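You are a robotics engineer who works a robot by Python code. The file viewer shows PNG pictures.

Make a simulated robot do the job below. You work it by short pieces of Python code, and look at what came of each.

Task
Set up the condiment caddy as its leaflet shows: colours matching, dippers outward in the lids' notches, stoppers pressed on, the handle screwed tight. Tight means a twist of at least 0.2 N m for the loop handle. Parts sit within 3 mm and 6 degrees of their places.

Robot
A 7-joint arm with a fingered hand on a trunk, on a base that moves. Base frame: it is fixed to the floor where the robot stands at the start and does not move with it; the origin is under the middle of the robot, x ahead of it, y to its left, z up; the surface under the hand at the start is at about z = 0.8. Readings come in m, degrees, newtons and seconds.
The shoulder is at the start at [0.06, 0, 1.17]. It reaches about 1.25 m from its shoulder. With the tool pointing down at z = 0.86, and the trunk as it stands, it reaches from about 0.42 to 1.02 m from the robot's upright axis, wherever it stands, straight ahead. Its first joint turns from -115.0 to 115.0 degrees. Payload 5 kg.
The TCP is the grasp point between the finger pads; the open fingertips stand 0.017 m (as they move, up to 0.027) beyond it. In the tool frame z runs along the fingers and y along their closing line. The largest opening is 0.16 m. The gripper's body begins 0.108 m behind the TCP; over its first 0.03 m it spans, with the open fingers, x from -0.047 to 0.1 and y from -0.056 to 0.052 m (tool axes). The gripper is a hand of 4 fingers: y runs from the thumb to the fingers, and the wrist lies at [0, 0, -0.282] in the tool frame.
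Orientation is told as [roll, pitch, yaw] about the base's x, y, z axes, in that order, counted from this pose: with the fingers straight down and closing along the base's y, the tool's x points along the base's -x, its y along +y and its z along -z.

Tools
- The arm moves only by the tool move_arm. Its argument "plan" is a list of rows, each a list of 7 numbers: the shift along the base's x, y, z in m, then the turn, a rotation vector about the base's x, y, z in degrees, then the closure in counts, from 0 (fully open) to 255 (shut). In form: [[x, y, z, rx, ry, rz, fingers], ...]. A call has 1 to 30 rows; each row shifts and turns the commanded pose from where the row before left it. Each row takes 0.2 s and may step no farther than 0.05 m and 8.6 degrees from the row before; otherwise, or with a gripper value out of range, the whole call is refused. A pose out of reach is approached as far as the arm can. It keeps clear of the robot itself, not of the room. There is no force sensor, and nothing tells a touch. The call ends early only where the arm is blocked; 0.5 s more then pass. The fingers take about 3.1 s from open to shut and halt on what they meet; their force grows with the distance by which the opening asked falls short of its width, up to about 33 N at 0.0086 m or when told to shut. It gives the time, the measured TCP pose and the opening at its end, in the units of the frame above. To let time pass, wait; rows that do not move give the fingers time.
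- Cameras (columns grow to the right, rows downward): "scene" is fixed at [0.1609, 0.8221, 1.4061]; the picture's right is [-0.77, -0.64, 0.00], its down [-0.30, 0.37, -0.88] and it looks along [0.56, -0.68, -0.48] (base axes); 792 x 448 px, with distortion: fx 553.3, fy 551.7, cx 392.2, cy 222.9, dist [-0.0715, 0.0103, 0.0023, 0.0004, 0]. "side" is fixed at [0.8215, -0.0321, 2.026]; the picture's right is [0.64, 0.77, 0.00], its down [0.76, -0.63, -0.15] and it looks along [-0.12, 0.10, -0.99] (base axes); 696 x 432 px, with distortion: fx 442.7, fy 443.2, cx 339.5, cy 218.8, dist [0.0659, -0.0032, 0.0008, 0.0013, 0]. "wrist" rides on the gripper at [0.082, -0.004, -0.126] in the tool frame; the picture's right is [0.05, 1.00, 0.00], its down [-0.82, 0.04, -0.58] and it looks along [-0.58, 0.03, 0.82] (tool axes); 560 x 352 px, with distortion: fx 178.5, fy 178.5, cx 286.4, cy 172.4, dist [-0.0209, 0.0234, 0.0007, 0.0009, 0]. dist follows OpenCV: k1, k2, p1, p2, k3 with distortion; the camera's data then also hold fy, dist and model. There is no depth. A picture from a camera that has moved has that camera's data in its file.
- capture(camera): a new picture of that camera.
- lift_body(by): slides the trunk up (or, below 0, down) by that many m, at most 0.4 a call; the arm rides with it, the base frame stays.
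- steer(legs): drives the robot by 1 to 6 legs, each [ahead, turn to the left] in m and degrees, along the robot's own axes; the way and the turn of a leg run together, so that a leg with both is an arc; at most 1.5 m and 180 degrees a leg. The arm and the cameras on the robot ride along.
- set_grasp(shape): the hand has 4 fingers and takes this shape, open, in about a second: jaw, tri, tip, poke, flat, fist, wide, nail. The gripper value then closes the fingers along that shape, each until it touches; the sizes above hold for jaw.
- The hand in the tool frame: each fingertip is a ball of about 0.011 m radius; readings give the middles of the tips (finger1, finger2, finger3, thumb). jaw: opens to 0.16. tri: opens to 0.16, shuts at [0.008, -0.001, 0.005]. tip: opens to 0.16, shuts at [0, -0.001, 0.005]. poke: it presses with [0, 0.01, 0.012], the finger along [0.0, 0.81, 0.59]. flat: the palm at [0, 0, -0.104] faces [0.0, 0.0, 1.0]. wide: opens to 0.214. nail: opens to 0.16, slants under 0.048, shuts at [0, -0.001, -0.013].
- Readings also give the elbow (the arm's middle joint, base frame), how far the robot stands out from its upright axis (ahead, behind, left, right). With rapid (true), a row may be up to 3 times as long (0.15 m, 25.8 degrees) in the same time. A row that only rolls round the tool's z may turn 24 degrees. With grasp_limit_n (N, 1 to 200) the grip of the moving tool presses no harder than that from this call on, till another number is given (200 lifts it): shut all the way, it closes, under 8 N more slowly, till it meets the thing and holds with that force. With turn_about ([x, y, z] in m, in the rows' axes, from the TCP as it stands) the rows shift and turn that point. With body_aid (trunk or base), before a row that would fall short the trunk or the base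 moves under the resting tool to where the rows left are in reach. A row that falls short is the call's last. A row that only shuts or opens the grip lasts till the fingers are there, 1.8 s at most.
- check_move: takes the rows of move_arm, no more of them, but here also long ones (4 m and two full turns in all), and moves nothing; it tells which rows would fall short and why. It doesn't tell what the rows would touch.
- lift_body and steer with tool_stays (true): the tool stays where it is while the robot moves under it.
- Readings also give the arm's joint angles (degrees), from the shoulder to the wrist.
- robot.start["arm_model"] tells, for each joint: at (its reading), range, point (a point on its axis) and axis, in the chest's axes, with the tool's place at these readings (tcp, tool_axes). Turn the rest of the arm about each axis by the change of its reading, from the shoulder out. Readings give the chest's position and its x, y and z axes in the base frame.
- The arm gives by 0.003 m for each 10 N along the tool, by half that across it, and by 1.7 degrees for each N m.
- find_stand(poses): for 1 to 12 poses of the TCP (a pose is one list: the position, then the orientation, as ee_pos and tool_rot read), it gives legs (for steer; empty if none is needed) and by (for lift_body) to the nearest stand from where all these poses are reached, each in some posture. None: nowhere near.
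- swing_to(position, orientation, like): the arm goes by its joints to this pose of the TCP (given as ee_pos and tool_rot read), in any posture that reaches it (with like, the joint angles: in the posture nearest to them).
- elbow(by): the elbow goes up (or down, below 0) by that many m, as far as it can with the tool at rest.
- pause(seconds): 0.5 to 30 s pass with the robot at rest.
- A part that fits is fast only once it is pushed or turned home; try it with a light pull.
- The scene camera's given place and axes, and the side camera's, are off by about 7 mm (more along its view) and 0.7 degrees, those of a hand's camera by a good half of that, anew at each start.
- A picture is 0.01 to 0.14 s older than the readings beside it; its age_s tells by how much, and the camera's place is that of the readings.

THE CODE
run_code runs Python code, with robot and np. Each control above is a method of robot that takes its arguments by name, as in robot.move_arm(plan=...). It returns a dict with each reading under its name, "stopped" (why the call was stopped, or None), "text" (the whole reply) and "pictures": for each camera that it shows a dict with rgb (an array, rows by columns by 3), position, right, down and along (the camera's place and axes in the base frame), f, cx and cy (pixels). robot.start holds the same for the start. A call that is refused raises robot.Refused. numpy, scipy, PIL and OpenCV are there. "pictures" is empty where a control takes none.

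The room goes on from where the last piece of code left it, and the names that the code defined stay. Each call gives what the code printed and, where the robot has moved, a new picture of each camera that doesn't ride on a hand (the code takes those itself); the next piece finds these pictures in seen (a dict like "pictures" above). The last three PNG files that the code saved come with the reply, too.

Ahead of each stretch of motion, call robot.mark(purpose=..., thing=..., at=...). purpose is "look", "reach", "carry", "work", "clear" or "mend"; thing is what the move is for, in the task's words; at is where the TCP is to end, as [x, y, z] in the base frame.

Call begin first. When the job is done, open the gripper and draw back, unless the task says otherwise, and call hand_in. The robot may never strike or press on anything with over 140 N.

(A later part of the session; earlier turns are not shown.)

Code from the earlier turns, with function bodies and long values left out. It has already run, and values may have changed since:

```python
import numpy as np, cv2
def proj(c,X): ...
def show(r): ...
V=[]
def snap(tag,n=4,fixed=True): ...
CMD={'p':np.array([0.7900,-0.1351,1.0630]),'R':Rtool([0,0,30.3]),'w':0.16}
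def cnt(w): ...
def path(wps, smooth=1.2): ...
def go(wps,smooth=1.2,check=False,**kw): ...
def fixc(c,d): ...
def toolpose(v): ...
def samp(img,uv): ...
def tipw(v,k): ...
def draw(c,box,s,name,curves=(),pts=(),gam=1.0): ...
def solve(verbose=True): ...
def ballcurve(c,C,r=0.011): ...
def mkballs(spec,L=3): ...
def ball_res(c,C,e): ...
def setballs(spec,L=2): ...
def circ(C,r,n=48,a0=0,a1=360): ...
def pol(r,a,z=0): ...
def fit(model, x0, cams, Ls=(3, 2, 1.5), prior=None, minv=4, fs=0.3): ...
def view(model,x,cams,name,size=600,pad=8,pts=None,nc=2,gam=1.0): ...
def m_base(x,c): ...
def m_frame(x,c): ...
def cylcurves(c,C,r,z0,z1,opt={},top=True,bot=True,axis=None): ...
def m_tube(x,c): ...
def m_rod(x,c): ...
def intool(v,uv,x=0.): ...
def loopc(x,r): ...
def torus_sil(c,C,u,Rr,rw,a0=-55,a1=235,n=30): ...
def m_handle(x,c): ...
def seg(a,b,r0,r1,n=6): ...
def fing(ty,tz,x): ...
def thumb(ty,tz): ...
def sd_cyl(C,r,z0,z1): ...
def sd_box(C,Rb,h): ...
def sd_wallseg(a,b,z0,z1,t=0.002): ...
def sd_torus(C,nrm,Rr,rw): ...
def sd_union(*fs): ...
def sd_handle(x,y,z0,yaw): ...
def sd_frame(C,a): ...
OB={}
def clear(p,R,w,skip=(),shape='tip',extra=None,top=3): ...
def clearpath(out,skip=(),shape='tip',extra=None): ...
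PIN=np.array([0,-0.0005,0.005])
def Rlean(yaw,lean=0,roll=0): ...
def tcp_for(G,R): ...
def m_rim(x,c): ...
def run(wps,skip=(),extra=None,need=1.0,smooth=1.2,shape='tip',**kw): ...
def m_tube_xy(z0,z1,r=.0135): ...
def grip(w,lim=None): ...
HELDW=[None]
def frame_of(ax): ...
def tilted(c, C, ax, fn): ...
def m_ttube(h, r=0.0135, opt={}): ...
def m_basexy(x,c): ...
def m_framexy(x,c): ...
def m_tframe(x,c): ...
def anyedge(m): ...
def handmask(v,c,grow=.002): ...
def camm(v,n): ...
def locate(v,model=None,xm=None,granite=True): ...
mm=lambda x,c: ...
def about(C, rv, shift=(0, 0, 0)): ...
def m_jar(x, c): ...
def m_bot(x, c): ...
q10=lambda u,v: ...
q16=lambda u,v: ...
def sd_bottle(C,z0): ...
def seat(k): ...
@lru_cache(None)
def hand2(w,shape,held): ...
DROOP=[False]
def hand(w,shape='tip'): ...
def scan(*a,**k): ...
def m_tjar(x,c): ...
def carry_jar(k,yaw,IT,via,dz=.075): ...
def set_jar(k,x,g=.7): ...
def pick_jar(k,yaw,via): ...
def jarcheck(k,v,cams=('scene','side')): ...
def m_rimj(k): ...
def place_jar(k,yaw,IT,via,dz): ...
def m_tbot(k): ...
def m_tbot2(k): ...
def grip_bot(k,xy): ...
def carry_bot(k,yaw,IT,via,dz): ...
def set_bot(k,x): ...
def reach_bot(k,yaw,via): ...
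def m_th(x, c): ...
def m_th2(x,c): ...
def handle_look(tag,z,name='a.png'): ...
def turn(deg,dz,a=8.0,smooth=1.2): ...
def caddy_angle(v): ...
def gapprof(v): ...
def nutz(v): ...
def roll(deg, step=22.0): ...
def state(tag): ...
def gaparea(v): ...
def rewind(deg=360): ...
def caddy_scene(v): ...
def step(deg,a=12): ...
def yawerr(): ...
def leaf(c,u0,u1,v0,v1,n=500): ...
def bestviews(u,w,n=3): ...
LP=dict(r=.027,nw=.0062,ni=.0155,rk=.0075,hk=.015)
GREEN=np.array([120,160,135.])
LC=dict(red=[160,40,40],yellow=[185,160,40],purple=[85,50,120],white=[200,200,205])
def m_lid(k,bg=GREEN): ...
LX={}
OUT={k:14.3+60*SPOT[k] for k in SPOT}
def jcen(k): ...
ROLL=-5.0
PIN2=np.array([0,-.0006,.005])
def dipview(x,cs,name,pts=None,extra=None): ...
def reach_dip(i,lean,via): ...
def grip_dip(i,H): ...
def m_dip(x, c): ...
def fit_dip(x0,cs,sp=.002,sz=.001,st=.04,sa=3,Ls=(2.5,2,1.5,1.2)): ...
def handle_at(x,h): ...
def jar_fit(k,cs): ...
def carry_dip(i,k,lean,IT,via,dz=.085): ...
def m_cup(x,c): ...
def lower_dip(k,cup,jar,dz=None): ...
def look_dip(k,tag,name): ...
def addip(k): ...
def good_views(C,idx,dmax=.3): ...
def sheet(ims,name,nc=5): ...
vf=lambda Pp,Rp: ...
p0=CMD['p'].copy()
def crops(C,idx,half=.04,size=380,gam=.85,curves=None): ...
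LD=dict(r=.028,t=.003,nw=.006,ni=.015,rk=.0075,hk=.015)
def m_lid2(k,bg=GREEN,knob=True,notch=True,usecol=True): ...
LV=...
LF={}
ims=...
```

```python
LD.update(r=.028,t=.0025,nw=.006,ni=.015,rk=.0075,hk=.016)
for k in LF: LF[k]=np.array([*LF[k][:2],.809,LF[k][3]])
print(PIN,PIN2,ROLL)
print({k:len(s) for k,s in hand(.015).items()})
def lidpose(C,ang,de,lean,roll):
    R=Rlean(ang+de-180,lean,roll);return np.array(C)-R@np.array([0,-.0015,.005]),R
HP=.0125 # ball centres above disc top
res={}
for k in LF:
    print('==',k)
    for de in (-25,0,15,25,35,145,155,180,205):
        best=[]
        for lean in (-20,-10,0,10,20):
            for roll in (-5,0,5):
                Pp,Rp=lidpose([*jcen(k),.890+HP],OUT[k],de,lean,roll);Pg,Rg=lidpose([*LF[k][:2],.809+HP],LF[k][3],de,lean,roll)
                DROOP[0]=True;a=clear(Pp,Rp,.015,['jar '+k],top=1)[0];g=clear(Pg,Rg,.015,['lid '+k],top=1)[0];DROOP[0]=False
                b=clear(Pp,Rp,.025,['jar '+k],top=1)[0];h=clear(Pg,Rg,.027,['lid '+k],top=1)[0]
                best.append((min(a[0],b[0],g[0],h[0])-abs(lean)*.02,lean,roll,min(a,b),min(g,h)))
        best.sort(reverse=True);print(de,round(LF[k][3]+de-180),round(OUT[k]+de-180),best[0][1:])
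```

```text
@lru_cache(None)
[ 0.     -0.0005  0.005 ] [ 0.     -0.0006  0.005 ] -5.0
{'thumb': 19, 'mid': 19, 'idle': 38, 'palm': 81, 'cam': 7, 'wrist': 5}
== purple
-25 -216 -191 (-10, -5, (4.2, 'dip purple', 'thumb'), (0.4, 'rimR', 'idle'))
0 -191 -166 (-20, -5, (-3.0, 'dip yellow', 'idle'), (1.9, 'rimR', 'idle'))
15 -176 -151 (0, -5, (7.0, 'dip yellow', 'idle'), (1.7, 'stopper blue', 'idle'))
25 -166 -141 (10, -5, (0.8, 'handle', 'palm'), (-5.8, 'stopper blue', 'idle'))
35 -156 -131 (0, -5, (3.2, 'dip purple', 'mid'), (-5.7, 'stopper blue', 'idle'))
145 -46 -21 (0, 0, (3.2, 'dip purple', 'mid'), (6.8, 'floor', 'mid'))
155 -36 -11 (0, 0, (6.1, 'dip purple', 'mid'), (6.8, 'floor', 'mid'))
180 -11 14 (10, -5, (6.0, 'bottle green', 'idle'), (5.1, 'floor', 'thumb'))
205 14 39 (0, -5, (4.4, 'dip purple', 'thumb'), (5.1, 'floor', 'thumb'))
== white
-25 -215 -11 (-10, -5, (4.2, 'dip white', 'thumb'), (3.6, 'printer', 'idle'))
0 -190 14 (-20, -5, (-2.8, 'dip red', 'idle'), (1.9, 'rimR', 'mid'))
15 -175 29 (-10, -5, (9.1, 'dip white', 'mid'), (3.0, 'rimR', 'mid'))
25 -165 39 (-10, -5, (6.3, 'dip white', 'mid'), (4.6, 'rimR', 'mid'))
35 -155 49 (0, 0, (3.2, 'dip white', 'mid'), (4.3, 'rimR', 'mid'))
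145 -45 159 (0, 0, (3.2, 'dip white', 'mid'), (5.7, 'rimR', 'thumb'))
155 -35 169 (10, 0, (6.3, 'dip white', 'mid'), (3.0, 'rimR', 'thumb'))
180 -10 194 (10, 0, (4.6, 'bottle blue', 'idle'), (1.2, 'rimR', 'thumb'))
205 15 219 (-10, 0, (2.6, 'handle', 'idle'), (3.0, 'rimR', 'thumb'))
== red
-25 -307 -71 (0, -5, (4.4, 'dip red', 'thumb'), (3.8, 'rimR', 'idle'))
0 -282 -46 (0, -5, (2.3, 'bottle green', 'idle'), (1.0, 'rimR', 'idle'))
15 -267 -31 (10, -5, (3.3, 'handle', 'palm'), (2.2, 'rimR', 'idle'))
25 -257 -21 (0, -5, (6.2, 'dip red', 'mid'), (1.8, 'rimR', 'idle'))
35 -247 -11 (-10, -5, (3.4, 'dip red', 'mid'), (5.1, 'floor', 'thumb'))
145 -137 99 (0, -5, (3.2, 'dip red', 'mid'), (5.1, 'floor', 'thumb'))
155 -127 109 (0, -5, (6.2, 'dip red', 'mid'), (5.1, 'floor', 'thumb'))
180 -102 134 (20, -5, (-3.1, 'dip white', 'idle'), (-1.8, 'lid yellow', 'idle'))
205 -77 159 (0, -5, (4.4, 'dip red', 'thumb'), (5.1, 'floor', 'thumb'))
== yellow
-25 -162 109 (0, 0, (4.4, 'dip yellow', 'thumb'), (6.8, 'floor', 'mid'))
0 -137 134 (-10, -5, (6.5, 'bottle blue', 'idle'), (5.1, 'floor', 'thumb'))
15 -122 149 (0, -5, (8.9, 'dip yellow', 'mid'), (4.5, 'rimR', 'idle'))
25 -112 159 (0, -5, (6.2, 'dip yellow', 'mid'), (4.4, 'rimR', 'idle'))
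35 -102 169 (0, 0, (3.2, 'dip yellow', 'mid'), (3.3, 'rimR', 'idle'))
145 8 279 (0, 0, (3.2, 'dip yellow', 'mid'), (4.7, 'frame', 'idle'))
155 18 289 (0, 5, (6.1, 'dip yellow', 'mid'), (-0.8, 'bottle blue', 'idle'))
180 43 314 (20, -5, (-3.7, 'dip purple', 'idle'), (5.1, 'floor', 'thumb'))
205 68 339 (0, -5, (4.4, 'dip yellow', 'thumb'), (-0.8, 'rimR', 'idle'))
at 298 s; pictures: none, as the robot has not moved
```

```python
def sd_box(C,ang,hr,ht,z0,z1):
    u=pol(1,ang);w=pol(1,ang+90)
    def f(Q):
        D=Q-np.r_[C[:2],(z0+z1)/2];q=np.abs(np.c_[D@u,D@w,D[:,2]])-[hr,ht,(z1-z0)/2]
        return np.linalg.norm(np.maximum(q,0),axis=1)+np.minimum(q.max(1),0)
    return f
def addip(k): OB['dip '+k]=sd_box(jcen(k)+pol(.0193,OUT[k])[:2],OUT[k],.0018,.0036,.85,.925)
for k in LF: addip(k)
def visible(P,R,w,Pts):
    S=np.concatenate([hand(w)[n] for n in('thumb','mid')]);Q=S[:,:3]@R.T+P;c=P+R@np.array([.082,-.004,-.1245]);o=[]
    for X in Pts:
        d=X-c;L=np.linalg.norm(d);d/=L;t=np.clip((Q-c)@d,0,L);o.append((np.linalg.norm(Q-c-t[:,None]*d,axis=1)-S[:,3]).min()>-.001)
    return np.array(o)
def notchpts(C,a): return np.array([C+pol(r,a)+pol(s*.006,a+90) for s in(1,-1) for r in(.016,.020,.024,.027)])
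for k,des in (('purple',(5,10,15,155,160,165,170,175,180)),('white',(15,20,155,160,165,170,175)),('yellow',(0,5,10,15,20)),('red',(-25,-20,-15,150,155,160,165,195,200,205))):
    print('==',k)
    for de in des:
        best=[]
        for lean in (-20,-15,-10,-5,0,5,10,15,20,25):
            for roll in (-6,-3):
                Pp,Rp=lidpose([*jcen(k),.890+.0135],OUT[k],de,lean,roll);Pg,Rg=lidpose([*LF[k][:2],.809+.0135],LF[k][3],de,lean,roll)
                DROOP[0]=True;a=clear(Pp,Rp,.015,['jar '+k],top=1)[0];g=clear(Pg,Rg,.015,['lid '+k,'floor'],top=1)[0];DROOP[0]=False
                b=clear(Pp,Rp,.025,['jar '+k],top=1)[0];h=clear(Pg,Rg,.027,['lid '+k,'floor'],top=1)[0]
                DROOP[0]=True;fl=min(x for x in clear(Pg,Rg,.015,[n for n in OB if n!='floor'],top=1));DROOP[0]=False
                best.append((min(a[0],b[0],g[0],h[0],fl[0]+3)-abs(lean)*.02,lean,roll,min(a,b),min(g,h),fl,visible(Pg,Rg,.015,notchpts(LF[k][:3],LF[k][3])).astype(int)))
        best.sort(key=lambda t:-t[0]);print(de,round(LF[k][3]+de-180),round(OUT[k]+de-180),*best[0][1:])
```

```text
== purple
5 -186 -161 -20 -6 (4.0, 'dip yellow', 'idle') (4.9, 'rimR', 'idle') (6.2, 'floor', 'thumb') [1 1 1 1 1 1 1 1]
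10 -181 -156 -15 -6 (7.9, 'dip yellow', 'idle') (7.1, 'stopper blue', 'idle') (6.3, 'floor', 'thumb') [1 1 1 1 1 1 1 1]
15 -176 -151 0 -6 (8.3, 'dip yellow', 'idle') (3.1, 'stopper blue', 'idle') (6.3, 'floor', 'thumb') [1 1 1 1 1 1 1 1]
155 -36 -11 0 -3 (6.2, 'dip purple', 'mid') (10.7, 'lid white', 'thumb') (7.3, 'floor', 'thumb') [1 1 1 1 1 1 1 1]
160 -31 -6 5 -3 (7.7, 'dip purple', 'mid') (9.6, 'lid white', 'thumb') (7.3, 'floor', 'thumb') [1 1 1 1 1 1 1 1]
165 -26 -1 0 -3 (9.0, 'dip purple', 'mid') (8.7, 'lid white', 'thumb') (7.3, 'floor', 'thumb') [1 1 1 1 1 1 1 1]
170 -21 4 -5 -3 (9.5, 'bottle green', 'idle') (8.1, 'lid white', 'thumb') (7.3, 'floor', 'thumb') [1 1 1 1 1 1 1 1]
175 -16 9 5 -3 (9.0, 'bottle green', 'idle') (7.6, 'lid white', 'thumb') (7.3, 'floor', 'thumb') [1 1 1 1 1 1 1 1]
180 -11 14 15 -3 (7.5, 'bottle green', 'idle') (7.4, 'lid white', 'thumb') (7.1, 'floor', 'idle') [1 1 1 1 1 1 1 1]
== white
15 -175 29 -5 -6 (9.0, 'dip white', 'mid') (3.8, 'printer', 'idle') (6.3, 'floor', 'thumb') [1 1 1 1 1 1 1 1]
20 -170 34 -5 -6 (7.6, 'dip white', 'mid') (4.4, 'rimR', 'mid') (6.3, 'floor', 'thumb') [1 1 1 1 1 1 1 1]
155 -35 169 -5 -3 (6.1, 'dip white', 'mid') (3.2, 'rimR', 'thumb') (7.3, 'floor', 'thumb') [0 0 0 1 1 1 1 1]
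160 -30 174 -5 -3 (7.5, 'dip white', 'mid') (2.4, 'rimR', 'thumb') (7.3, 'floor', 'thumb') [1 1 1 1 1 1 1 1]
165 -25 179 0 -3 (9.0, 'dip white', 'mid') (1.6, 'rimR', 'thumb') (7.3, 'floor', 'thumb') [1 1 1 1 1 1 1 1]
170 -20 184 -5 -3 (9.5, 'bottle blue', 'idle') (1.3, 'rimR', 'thumb') (7.3, 'floor', 'thumb') [1 1 1 1 1 1 1 1]
175 -15 189 0 -3 (6.5, 'bottle blue', 'idle') (0.9, 'rimR', 'thumb') (7.3, 'floor', 'thumb') [1 1 1 1 1 1 1 1]
== yellow
0 -137 134 -10 -6 (7.4, 'bottle blue', 'idle') (8.0, 'rimR', 'idle') (6.3, 'floor', 'thumb') [1 1 1 1 1 1 1 1]
5 -132 139 0 -6 (8.4, 'bottle blue', 'idle') (8.7, 'rimR', 'idle') (6.3, 'floor', 'thumb') [1 1 1 1 1 1 1 1]
10 -127 144 5 -6 (10.3, 'dip yellow', 'mid') (9.4, 'rimR', 'idle') (6.3, 'floor', 'thumb') [1 1 1 1 1 1 1 1]
15 -122 149 5 -6 (8.9, 'dip yellow', 'mid') (8.7, 'rimR', 'idle') (6.3, 'floor', 'thumb') [1 1 1 1 1 1 1 1]
20 -117 154 5 -6 (7.5, 'dip yellow', 'mid') (8.4, 'rimR', 'idle') (6.3, 'floor', 'thumb') [1 1 1 1 1 1 1 1]
== red
-25 -307 -71 0 -6 (4.4, 'dip red', 'thumb') (5.6, 'rimR', 'idle') (6.3, 'floor', 'thumb') [1 1 1 1 1 1 1 1]
-20 -302 -66 -10 -6 (3.1, 'bottle green', 'idle') (3.3, 'rimR', 'idle') (6.3, 'floor', 'thumb') [1 1 1 1 1 1 1 1]
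-15 -297 -61 -15 -6 (1.7, 'bottle green', 'idle') (2.6, 'rimR', 'idle') (6.3, 'floor', 'thumb') [1 1 1 1 1 1 1 1]
150 -132 104 0 -6 (4.7, 'dip red', 'mid') (7.4, 'rimR', 'thumb') (6.3, 'floor', 'thumb') [0 0 0 0 1 1 1 1]
155 -127 109 5 -6 (6.2, 'dip red', 'mid') (8.5, 'lid yellow', 'idle') (6.3, 'floor', 'thumb') [1 1 1 1 1 1 1 1]
160 -122 114 5 -6 (7.6, 'dip red', 'mid') (8.8, 'lid yellow', 'idle') (6.3, 'floor', 'thumb') [1 1 1 1 1 1 1 1]
165 -117 119 5 -6 (9.0, 'dip red', 'mid') (10.9, 'lid yellow', 'idle') (6.3, 'floor', 'thumb') [1 1 1 1 1 1 1 1]
195 -87 149 5 -6 (7.1, 'dip red', 'thumb') (6.2, 'lid yellow', 'idle') (6.3, 'floor', 'thumb') [1 1 1 1 0 1 1 1]
200 -82 154 -5 -3 (5.9, 'dip red', 'thumb') (7.8, 'rimR', 'idle') (7.3, 'floor', 'thumb') [1 1 1 1 0 0 0 0]
205 -77 159 0 -6 (4.4, 'dip red', 'thumb') (11.3, 'lid yellow', 'idle') (6.3, 'floor', 'thumb') [1 1 1 1 0 0 0 0]
at 298 s; pictures: none, as the robot has not moved
```

```python
LG={'purple':(168,5,-3),'white':(157,0,-2),'yellow':(10,0,-5),'red':(165,5,-5)}
PINL=np.array([0,-.0015,.005]);HP=.0138
def lidview(k,x,cs,name,pts=None,extra=None,size=470):
    m0=m_lid2(k);m=m0 if extra is None else (lambda x,c:m0(x,c)+extra)
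    a=view(m,x,cs,None,size,10,pts,gam=.85);b=[]
    for c in cs:
        uv=proj(c,np.concatenate([p for p,o in m(x,c)]));lo=uv.min(0)-10;hi=uv.max(0)+10
        b.append(draw(c,[*lo,*hi],max(1,int(size/(hi-lo).max())),None,(),(),.85))
    sheet(a+b,name,len(cs)*2 if len(cs)<3 else 3)
def reach_lid(k,via,w=.026,up=.022):
    de,lean,roll=LG[k];Pg,Rg=lidpose([*LF[k][:2],.809+HP],LF[k][3],de,lean,roll)
    robot.mark(purpose='reach',thing=k+' lid',at=Pg.tolist())
    wps=via+[dict(p=Pg+[0,0,.06],R=Rg,w=w),dict(p=Pg+[0,0,up],v=.02)]
    r=run(wps,need=2)
    if r is None: return
    v=snap('over lid '+k);locate(v);cs=[camm(v,'wrist'),camm(v,'scene')]
    x=fit(m_lid2(k),[*LF[k],0,0],cs[:1],Ls=(2,1.5,1.2),prior=[.002,.002,.0002,4,1e-4,1e-4],minv=3);print(x,round(fit.rms,2),'before',LF[k])
    lidview(k,x,cs,'a.png',fit.pts+[[]]);return x
de,lean,roll=LG['purple'];Pg,Rg=lidpose([*LF['purple'][:2],.809+HP],LF['purple'][3],de,lean,roll)
via=[dict(p=p0+[0,0,.025],v=.015),dict(p=p0+[-.012,.008,.065],v=.035),dict(p=[.585,.0,1.03],R=Rlean(25,22,-4),w=.02),dict(p=[.585,-.18,1.0],R=Rlean(0,12,-3),w=.026)]
wps=via+[dict(p=Pg+[0,0,.06],R=Rg,w=.026),dict(p=Pg+[0,0,.022],v=.02),dict(p=Pg)]
out=path(wps);print(len(out),clearpath(out,['lid purple'],'tip',None));go(wps,check=True);
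```

```text
20 [(5.5, 'dip red', 'thumb', 1), (7.3, 'floor', 'thumb', 19), (8.8, 'lid white', 'thumb', 19), (13.1, 'jar red', 'thumb', 0), (14.1, 'handle', 'thumb', 1)]
20 rows every row is in reach
fingertips at the last pose, as now bent (base frame): [[0.633, -0.231, 0.854], [0.619, -0.336, 0.826], [0.688, -0.252, 0.848], [0.605, -0.373, 0.826]]
at 298 s; pictures: scene, side
```

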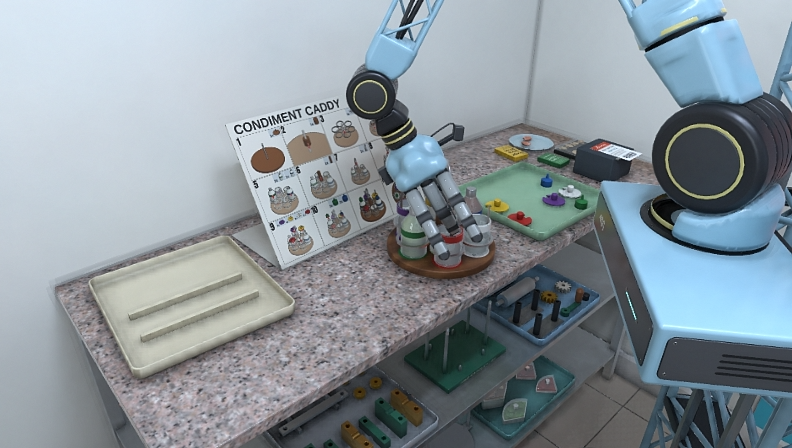

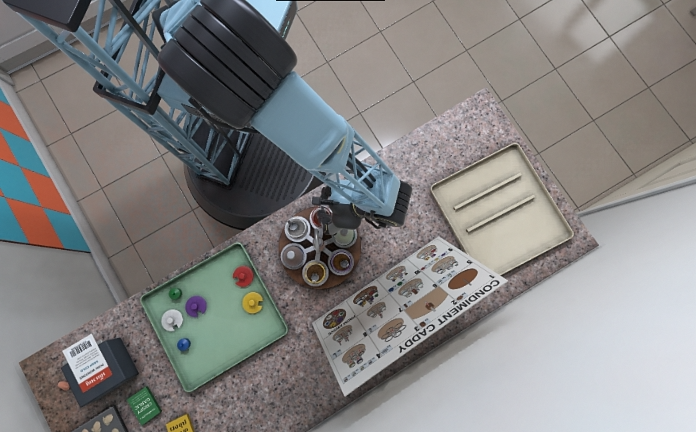

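```python
x=reach_lid('purple',via)
```

```text
19 rows; clear [(5.4, 'dip red', 'thumb', 1), (12.9, 'lid purple', 'thumb', 18), (13.2, 'jar red', 'thumb', 0), (14.0, 'handle', 'thumb', 1), (23.9, 'bottle green', 'thumb', 0)]
{'stopped': None, 'time_s': 302.4, 'ee_pos': [0.6128, -0.3547, 0.8522], 'tool_rot': [3.1, 5.2, -22.1], 'grip_width': 0.0262, 'joint angles': [83.3, 40.4, 5.1, 112.5, -5.5, 33.3, -112.0], 'robot x, y, heading': [0.1814, 0.0516, 30.2], 'chest position': [0.1815, 0.0494, 1.1699]}
tips [[0.0298, 0.1254, -0.015], [0.0003, 0.0224, 0.0058], [-0.0295, 0.1239, -0.0157], [-0.0004, -0.0248, 0.0043]]
err mm [ 0.5 -0.2  2.3] deg [0.16 0.16 0.14]
view 115 over lid purple cam in tool [ 0.0818 -0.0035 -0.1243] [-35.1401  -0.1166  87.1287]
locate 26 granite; [-0.2  0.9 -0.4] [-0.17 -0.02  0.12] rms 0.16 tool-cmd [0.3 0.7 0.9] tool-read [-0.2  0.9 -1.4]
[  0.6113  -0.3547   0.809  -11.6517   0.       0.    ] 0.34 before [  0.6114  -0.3555   0.809  -10.5121]
at 302 s; pictures: scene, side, a.png
```

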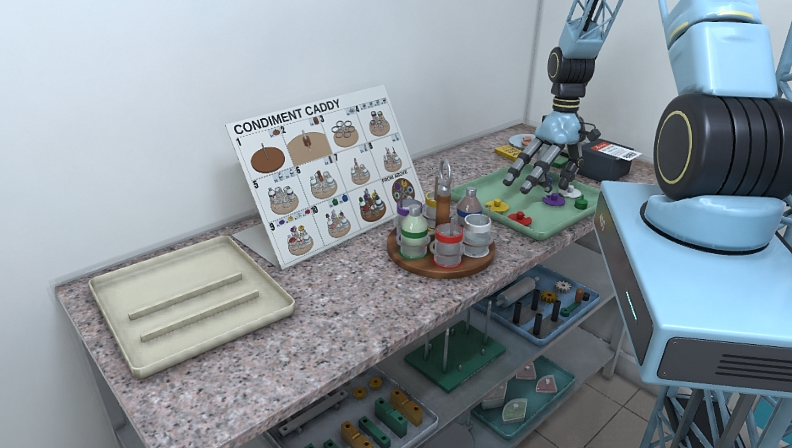

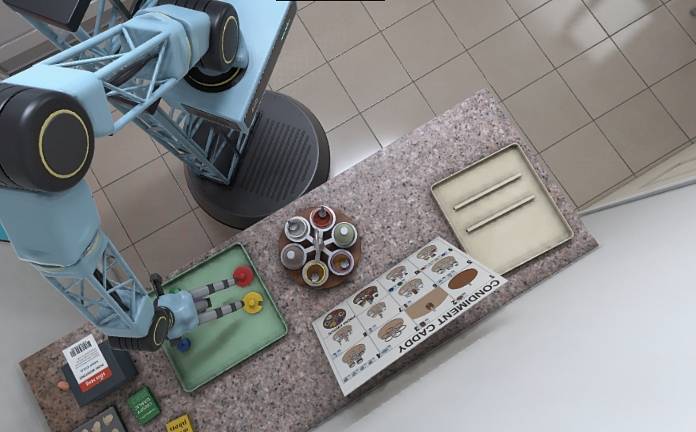

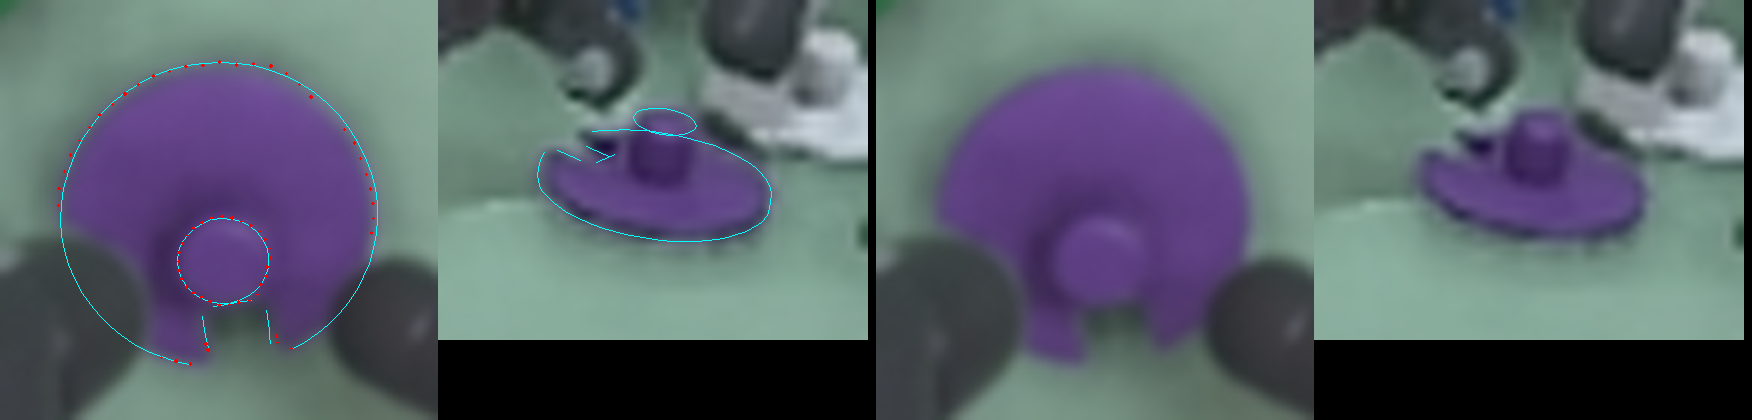

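```python
def grip_lid(k,xy,lim=15):
    p,R=toolpose(V[-1]);d=np.r_[xy,.809+HP]-(p+R@PINL);print('shift',d)
    go([dict(p=CMD['p']+d,v=.011)])
    grip(0,lim);HELDW[0]=.014
    v=snap('lid gripped '+k);locate(v);cs=[camm(v,'wrist'),camm(v,'scene')];p,R=toolpose(v)
    x=fit(m_lid2(k),[*xy,.809,LF[k][3],0,0],cs[:1],Ls=(2.5,2,1.5,1.2),prior=[.002,.002,.0002,4,1e-4,1e-4],minv=3);print(x,round(fit.rms,2),'pinch in tool',R.T@(x[:3]+[0,0,HP]-p))
    lidview(k,x,cs,'a.png',fit.pts+[[]]);return x
x=grip_lid('purple',np.array([.6113,-.3549]))
```

```text
shift [-0.0004 -0.0001 -0.0229]
{'stopped': None, 'time_s': 303.7, 'ee_pos': [0.6125, -0.3562, 0.8307], 'tool_rot': [2.8, 5.1, -22.2], 'grip_width': 0.0265, 'joint angles': [83.1, 42.5, 4.7, 112.2, -5.9, 31.3, -111.7], 'robot x, y, heading': [0.1814, 0.0516, 30.2], 'chest position': [0.1814, 0.0494, 1.17]}
tips [[0.0298, 0.1254, -0.015], [0.0003, 0.0224, 0.0058], [-0.0295, 0.1239, -0.0157], [-0.0004, -0.0248, 0.0043]]
err mm [ 0.6 -1.6  3.8] deg [-0.15  0.18  0.07]
{'stopped': None, 'time_s': 304.4, 'ee_pos': [0.6123, -0.3562, 0.8321], 'tool_rot': [2.7, 5.1, -22.3], 'grip_width': 0.016, 'joint angles': [83.1, 42.5, 4.7, 112.2, -5.9, 31.2, -111.7], 'robot x, y, heading': [0.1814, 0.0516, 30.2], 'chest position': [0.1814, 0.0494, 1.1699]}
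tips [[0.0298, 0.1254, -0.015], [0.0005, 0.0176, 0.0055], [-0.0295, 0.1239, -0.0157], [0.0006, -0.0199, 0.0042]]
view 116 lid gripped purple cam in tool [ 0.0822 -0.0046 -0.123 ] [-35.3066  -0.1144  86.8723]
locate 28 granite; [ 0.1  0.9 -0.4] [-0.02  0.1  -0.06] rms 0.15 tool-cmd [ 0.2 -1.1  2.7] tool-read [-0.2  0.4 -2.4]
[  0.6117  -0.3548   0.809  -11.3741   0.      -0.    ] 0.38 pinch in tool [0.0001 0.0005 0.0069]
at 304 s; pictures: scene, side, a.png
```

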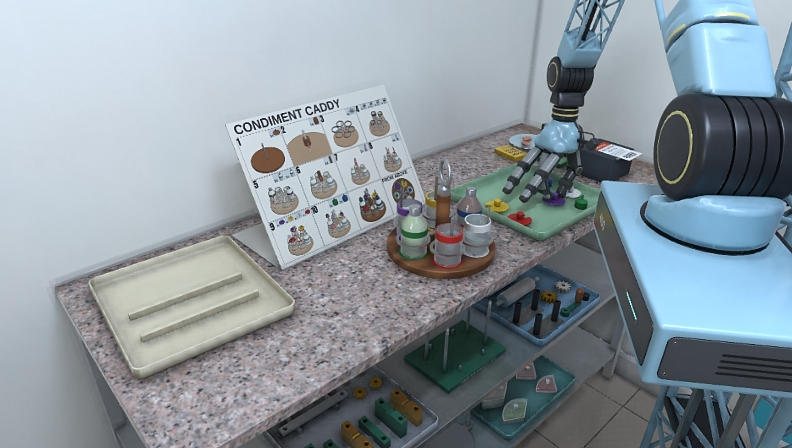

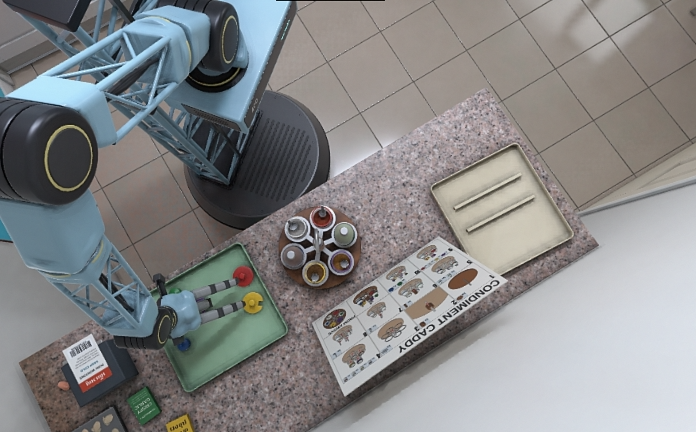

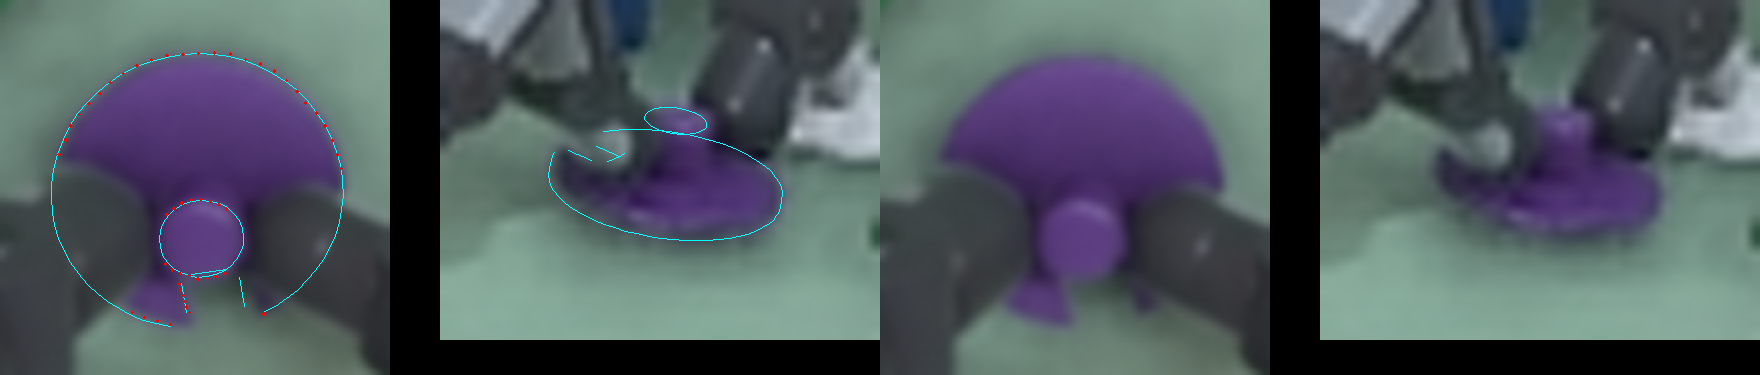

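```python
v=snap('lid grip check');locate(v);p,R=toolpose(v);cs=[camm(v,'wrist'),camm(v,'scene')]
T=np.array(v['tips'])[[1,3]]@R.T+p;print(T,v['tips'],v['w'])
def ballc(C,c,r=.011):
    d=C-c['position'];d/=np.linalg.norm(d);a=np.cross(d,[0,0,1.]);a/=np.linalg.norm(a);b=np.cross(d,a);t=np.linspace(0,2*np.pi,40)
    return C+r*(np.outer(np.cos(t),a)+np.outer(np.sin(t),b))
ims=[]
for c in cs:
    uv=proj(c,np.array([[*x[:2],.82]]))[0];h=40 if c is cs[0] else 22;s=8 if c is cs[0] else 15
    cur=[ballc(t,c) for t in T]+[(circ([*x[:2],.825],.0075),'yellow'),(circ([*x[:2],.809],.0075),'yellow'),(circ([*x[:2],.809],.028),'yellow')]
    ims+=[draw(c,[*(uv-h),*(uv+h)],s,None,cur,(),.65),draw(c,[*(uv-h),*(uv+h)],s,None,(),(),.65)]
sheet(ims,'a.png',2)
```

```text
view 117 lid grip check cam in tool [ 0.0822 -0.0046 -0.123 ] [-35.3066  -0.1144  86.8723]
locate 28 granite; [ 0.1  0.9 -0.4] [-0.02  0.1  -0.06] rms 0.15 tool-cmd [ 0.2 -1.1  2.7] tool-read [-0.2  0.4 -2.4]
[[ 0.618  -0.3389  0.825 ]
 [ 0.6036 -0.3736  0.8247]] [[ 0.0298  0.1254 -0.015 ]
 [ 0.0005  0.0176  0.0055]
 [-0.0295  0.1239 -0.0157]
 [ 0.0006 -0.0199  0.0042]] 0.016
at 304 s; pictures: a.png
```

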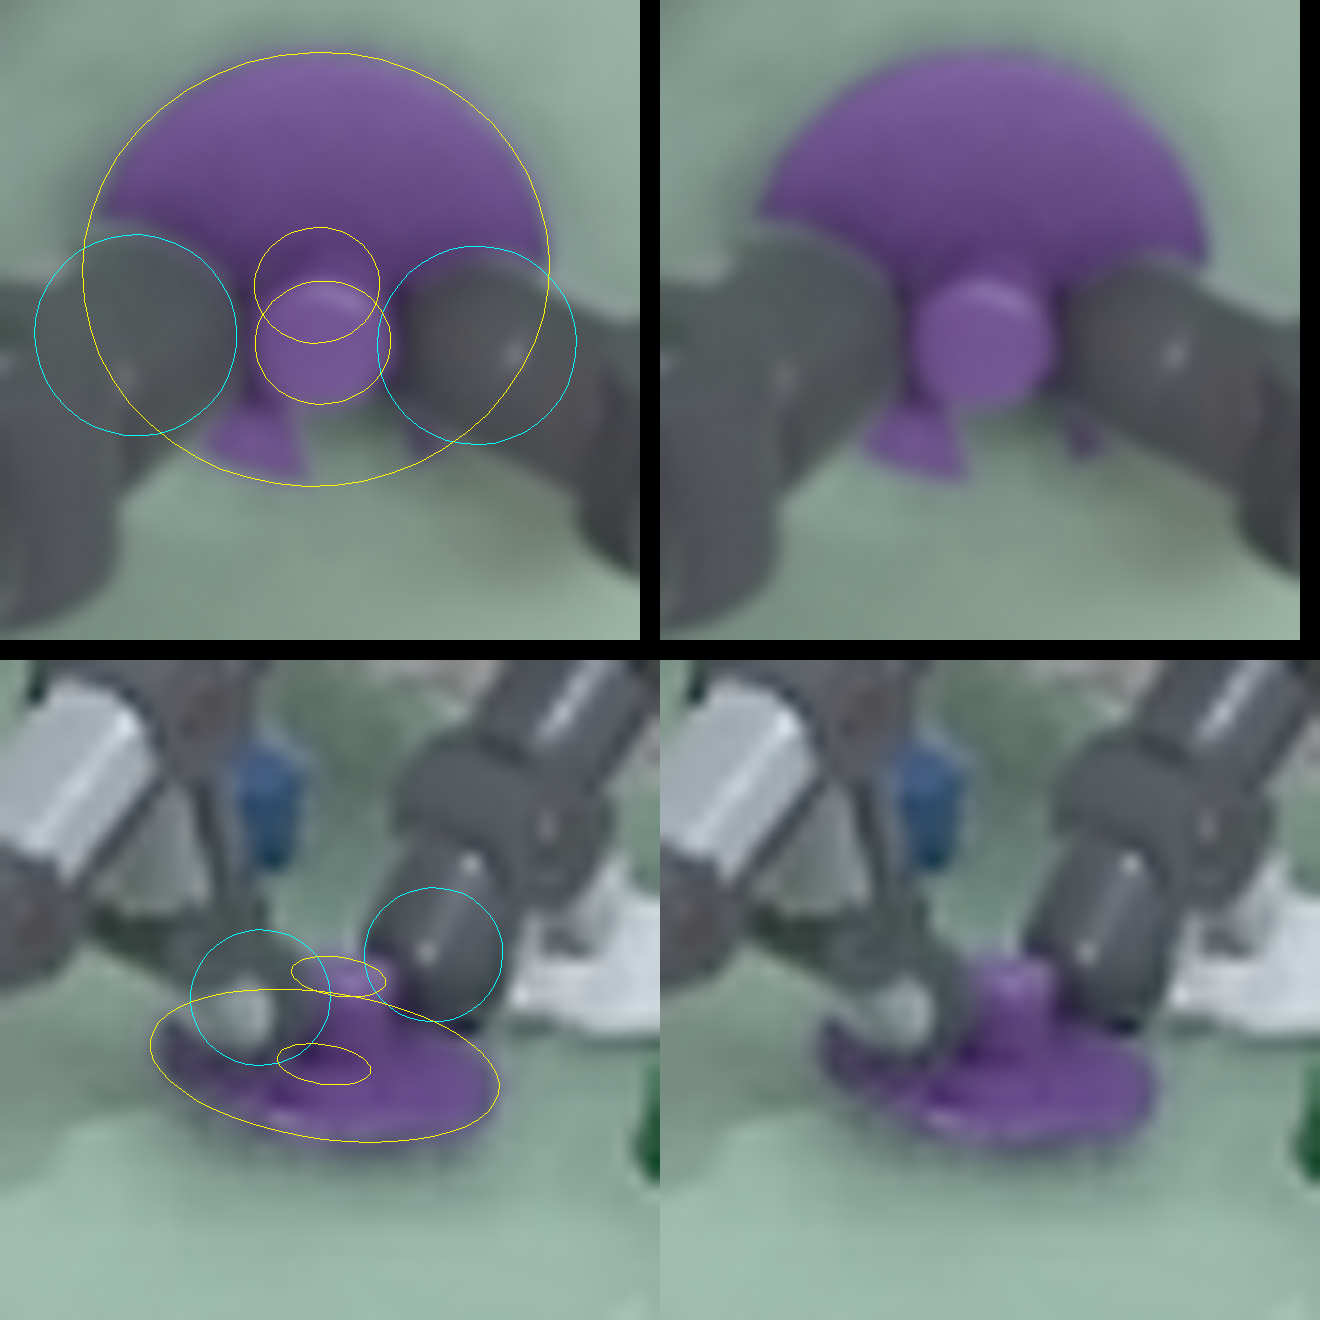

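```python
HELDW[0]=None
d=R@np.array([0,.0015,0])+[0,0,-.0025]
r=robot.move_arm(plan=[[*(d*.3),0,0,0,cnt(.02)],[*(d*.7),0,0,0,cnt(.02)],[0,0,0,0,0,0,cnt(.02)]]);CMD['p']=CMD['p']+d;CMD['w']=.02;show(r)
r=robot.move_arm(plan=[[0,0,0,0,0,0,255]]*3,grasp_limit_n=15);CMD['w']=0;show(r);HELDW[0]=.014
def ballview(k,x,name='a.png'):
    v=V[-1];p,R=toolpose(v);cs=[camm(v,'wrist'),camm(v,'scene')];T=np.array(v['tips'])[[1,3]]@R.T+p;print('balls',T);ims=[]
    for c in cs:
        uv=proj(c,np.array([x[:3]+[0,0,.008]]))[0];h=40 if c is cs[0] else 24;s=6 if c is cs[0] else 10
        cur=[ballc(t,c) for t in T]+[(q,'yellow') for q,o in m_lid2(k)(x,c)]
        ims+=[draw(c,[*(uv-h),*(uv+h)],s,None,cur,(),.7),draw(c,[*(uv-h),*(uv+h)],s,None,(),(),.7)]
    sheet(ims,name,4)
v=snap('lid gripped purple');locate(v);p,R=toolpose(v);k='purple'
x=fit(m_lid2(k),[*x[:2],.809,-10.5,0,0],[camm(v,'wrist')],Ls=(2.5,2,1.5,1.2),prior=[.002,.002,.0002,4,1e-4,1e-4],minv=3);print(x,round(fit.rms,2),'pinch in tool',R.T@(x[:3]+[0,0,HP]-p))
ballview(k,x)
```

```text
{'stopped': None, 'time_s': 305.7, 'ee_pos': [0.6127, -0.3537, 0.8287], 'tool_rot': [2.6, 5.0, -22.2], 'grip_width': 0.0197, 'joint angles': [82.8, 42.6, 4.6, 112.4, -5.9, 30.9, -111.4], 'robot x, y, heading': [0.1814, 0.0516, 30.2], 'chest position': [0.1814, 0.0495, 1.1699]}
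tips [[0.0296, 0.1165, -0.0078], [-0.0004, 0.0151, 0.0047], [-0.0299, 0.118, -0.0094], [0.0011, -0.0201, 0.0022]]
{'stopped': None, 'time_s': 306.6, 'ee_pos': [0.6128, -0.3534, 0.8284], 'tool_rot': [2.6, 5.0, -22.2], 'grip_width': 0.0176, 'joint angles': [82.9, 42.6, 4.6, 112.4, -5.9, 30.9, -111.5], 'robot x, y, heading': [0.1814, 0.0516, 30.2], 'chest position': [0.1814, 0.0495, 1.1699]}
tips [[0.0308, 0.0986, 0.0036], [-0.0003, 0.0143, 0.0035], [-0.03, 0.0976, 0.0034], [-0.0003, -0.0191, 0.0022]]
view 118 lid gripped purple cam in tool [ 0.082  -0.0054 -0.1242] [-35.2404   0.0254  87.0789]
locate 41 granite; [0.6 1.2 0. ] [-0.06  0.04  0.05] rms 0.18 tool-cmd [ 0.4 -0.3  2.9] tool-read [ 0.  -0.1 -1. ]
[  0.6125  -0.3544   0.8079 -15.4326  -0.      -0.    ] 0.32 pinch in tool [-0.0006 -0.0012  0.0056]
balls [[ 0.6183 -0.3401  0.8246]
 [ 0.6057 -0.3711  0.8244]]
at 307 s; pictures: scene, side, a.png
```

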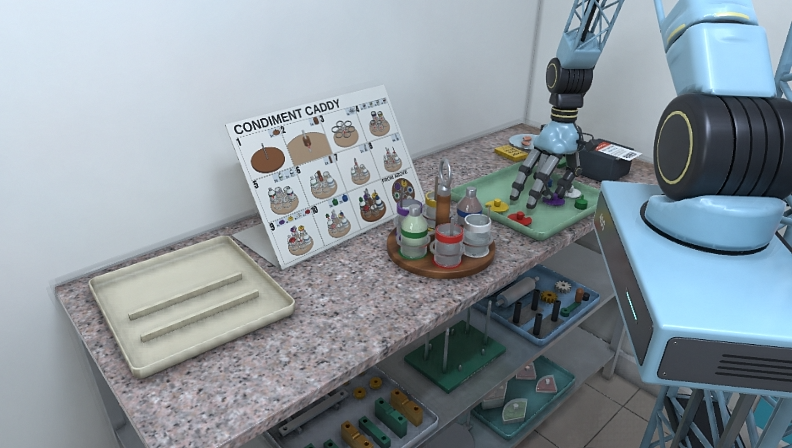

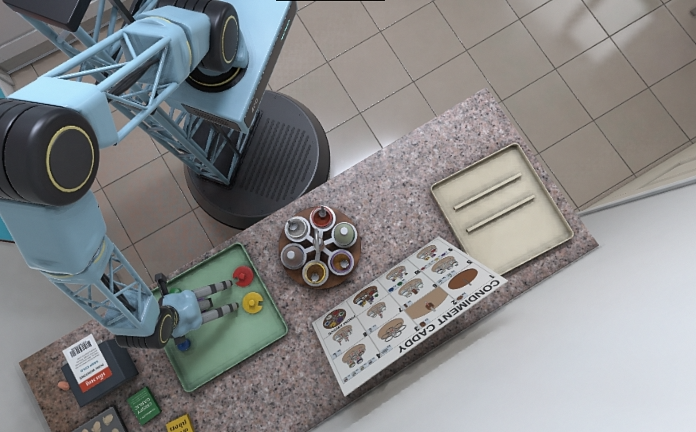

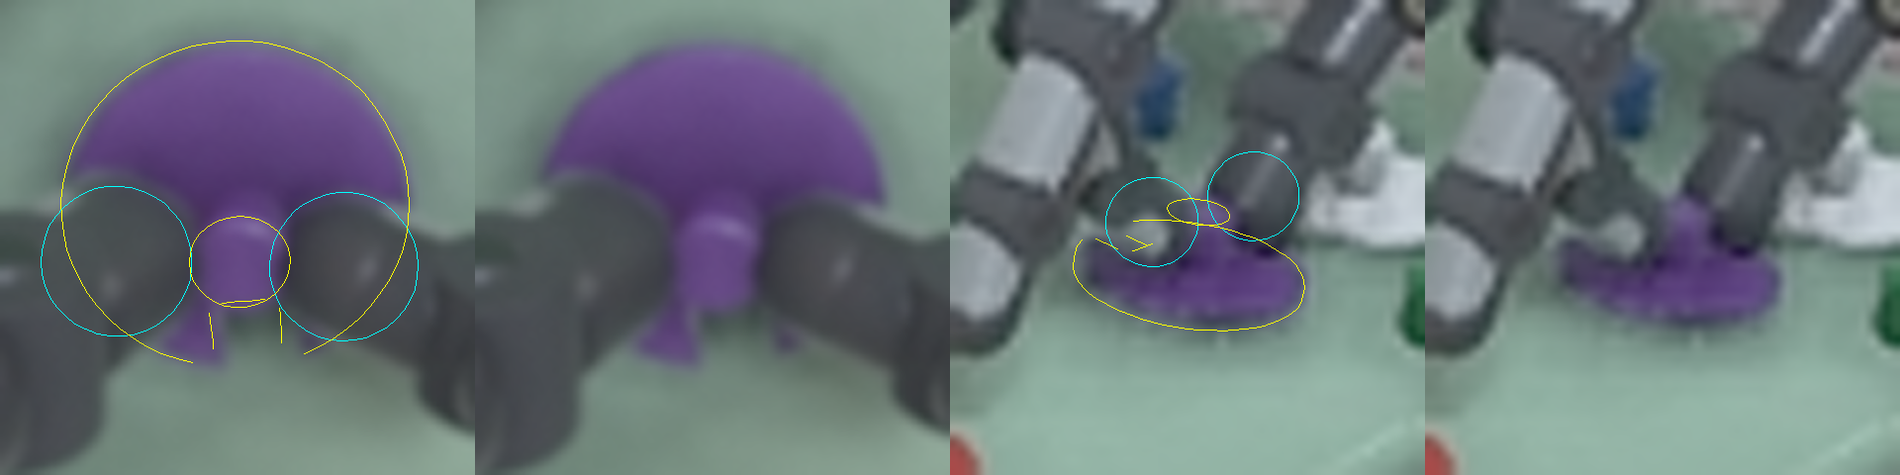

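```python
robot.mark(purpose='mend',thing='purple lid',at=CMD['p'].tolist())
HELDW[0]=None
r=grip(.023)
v=snap('lid regrip');locate(v);p,R=toolpose(v)
x=fit(m_lid2(k),[*x[:2],.809,-10.5,0,0],[camm(v,'wrist')],Ls=(2.5,2,1.5,1.2),prior=[.002,.002,.0001,4,1e-4,1e-4],minv=3);print(x,round(fit.rms,2),'pinch in tool',R.T@(x[:3]+[0,0,HP]-p))
ballview(k,x)
```

```text
{'stopped': None, 'time_s': 307.7, 'ee_pos': [0.6139, -0.3534, 0.8283], 'tool_rot': [2.7, 5.1, -22.1], 'grip_width': 0.0239, 'joint angles': [82.9, 42.7, 4.7, 112.4, -5.9, 31.0, -111.5], 'robot x, y, heading': [0.1814, 0.0516, 30.2], 'chest position': [0.1814, 0.0495, 1.1699]}
tips [[0.03, 0.0967, 0.0038], [-0.0002, 0.0179, 0.0041], [-0.03, 0.0976, 0.0034], [-0.0003, -0.0211, 0.0011]]
view 119 lid regrip cam in tool [ 0.0828 -0.005  -0.1247] [-35.2783   0.151   87.0222]
locate 41 granite; [-0.1  0.7 -1.1] [-0.18  0.04 -0.04] rms 0.18 tool-cmd [0.4 0.2 2.4] tool-read [-1.1  0.4 -1.4]
[  0.6122  -0.3535   0.809  -14.4384  -0.       0.    ] 0.19 pinch in tool [-0.     -0.0009  0.0041]
balls [[ 0.6196 -0.3363  0.8236]
 [ 0.605  -0.3725  0.8247]]
at 308 s; pictures: scene, side, a.png
```

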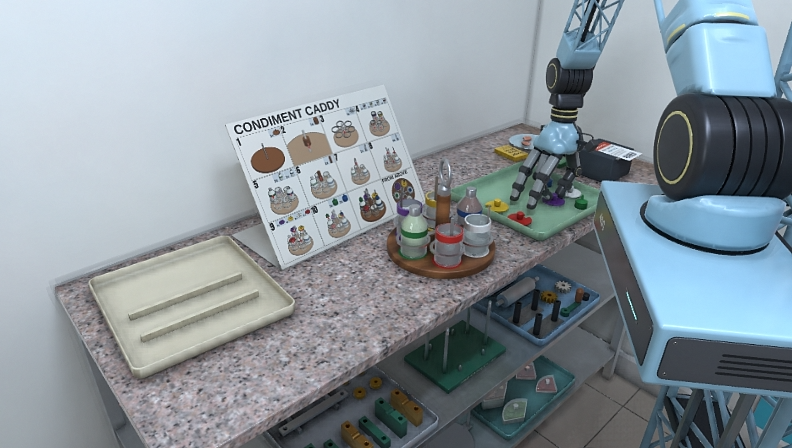

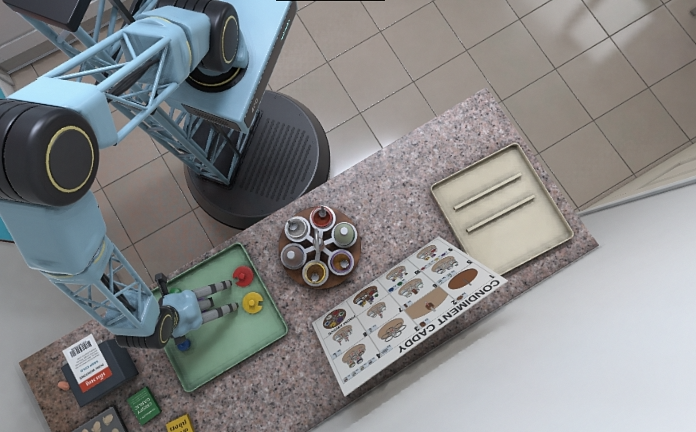

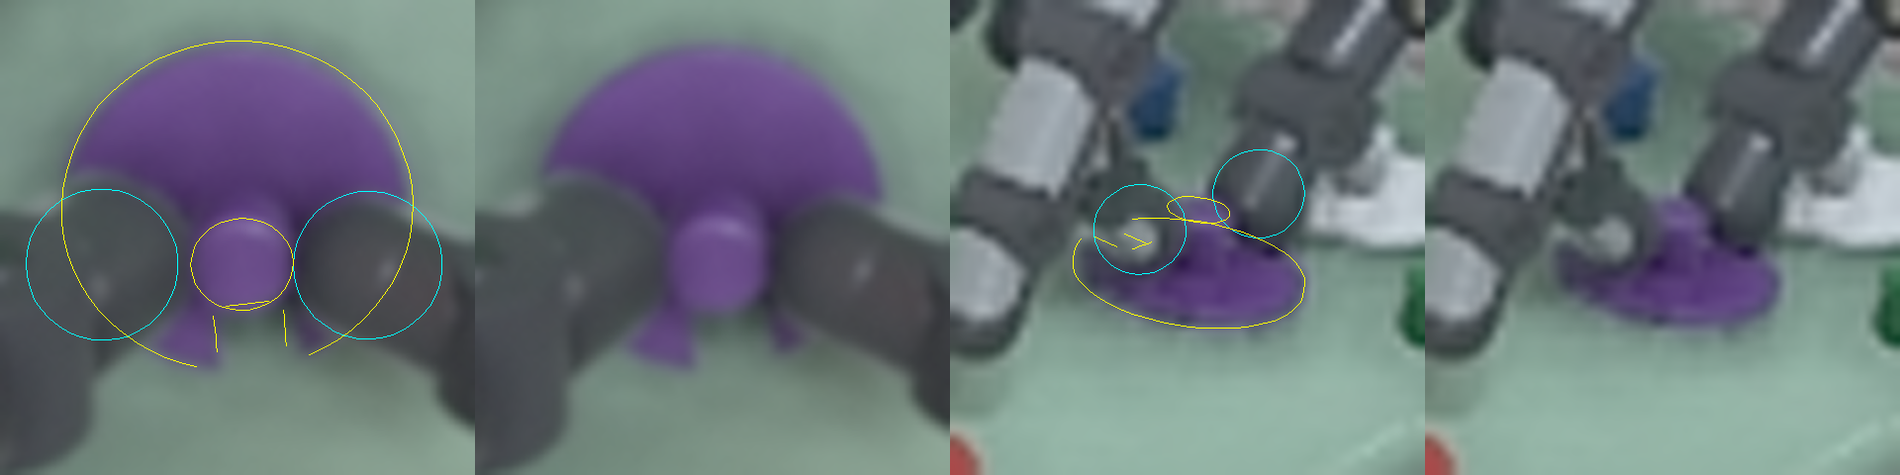

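```python
r=robot.move_arm(plan=[[0,0,0,0,0,0,cnt(.027)]]*2);CMD['w']=.027;show(r)
v=snap('lid regrip');locate(v);p,R=toolpose(v)
x=fit(m_lid2(k),[*x[:2],.809,-10.5,0,0],[camm(v,'wrist')],Ls=(2.5,2,1.5,1.2),prior=[.002,.002,.0001,4,1e-4,1e-4],minv=3);print(x,round(fit.rms,2),'pinch in tool',R.T@(x[:3]+[0,0,HP]-p))
ballview(k,x)
for i,q in enumerate(V):
    if i<70 and i%1==0 and ('grip' in q['tag'] or 'held' in q['tag']): print(i,q['tag'],q['w'],np.round(q['tips'],4).tolist()[1::2])
```

```text
{'stopped': None, 'time_s': 308.6, 'ee_pos': [0.6132, -0.3526, 0.8296], 'tool_rot': [2.6, 5.1, -22.1], 'grip_width': 0.0262, 'joint angles': [82.9, 42.6, 4.7, 112.4, -5.9, 31.0, -111.5], 'robot x, y, heading': [0.1814, 0.0516, 30.2], 'chest position': [0.1814, 0.0496, 1.17]}
tips [[0.03, 0.0967, 0.0038], [-0.0002, 0.0181, 0.0055], [-0.03, 0.0976, 0.0034], [-0.0003, -0.0241, 0.0025]]
view 120 lid regrip cam in tool [ 0.0828 -0.0053 -0.1223] [-35.31     0.1091  87.0497]
locate 38 granite; [0.9 0.3 0.7] [-0.06  0.02 -0.04] rms 0.16 tool-cmd [0.6 0.3 3.1] tool-read [-0.2 -0.3 -2. ]
[ 0.6126 -0.3549  0.809  -9.7084 -0.     -0.    ] 0.31 pinch in tool [-0.0008 -0.0023  0.0047]
balls [[ 0.6198 -0.3359  0.8229]
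 [ 0.6039 -0.3751  0.824 ]]
6 spacer gripped 0.0239 [[-0.0002, 0.0215, 0.0055], [-0.0001, -0.0225, 0.0028]]
11 frame gripped 0.0838 [[0.0006, 0.0503, 0.0056], [-0.0002, -0.0565, 0.0036]]
16 purple jar gripped 0.0483 [[0.0, 0.0331, 0.0062], [-0.0006, -0.0363, 0.0034]]
19 yellow jar gripped 0.0485 [[0.0001, 0.0331, 0.0063], [0.0008, -0.0358, 0.0039]]
22 white jar gripped 0.0477 [[-0.0004, 0.0325, 0.0062], [0.0, -0.0363, 0.0037]]
25 red jar gripped 0.0479 [[-0.0005, 0.0333, 0.0061], [-0.0002, -0.0364, 0.0028]]
29 green bottle gripped 0.019 [[0.0014, 0.0177, 0.0051], [0.0, -0.022, 0.0037]]
33 blue bottle gripped 0.0167 [[0.0002, 0.0193, 0.0062], [0.0, -0.0198, 0.0029]]
37 sleeve gripped 0.0218 [[-0.0002, 0.0202, 0.0062], [0.0, -0.0241, 0.0039]]
43 handle gripped 0.0544 [[0.0, 0.0363, 0.0053], [0.0005, -0.0409, 0.0028]]
at 309 s; pictures: scene, side, a.png
```

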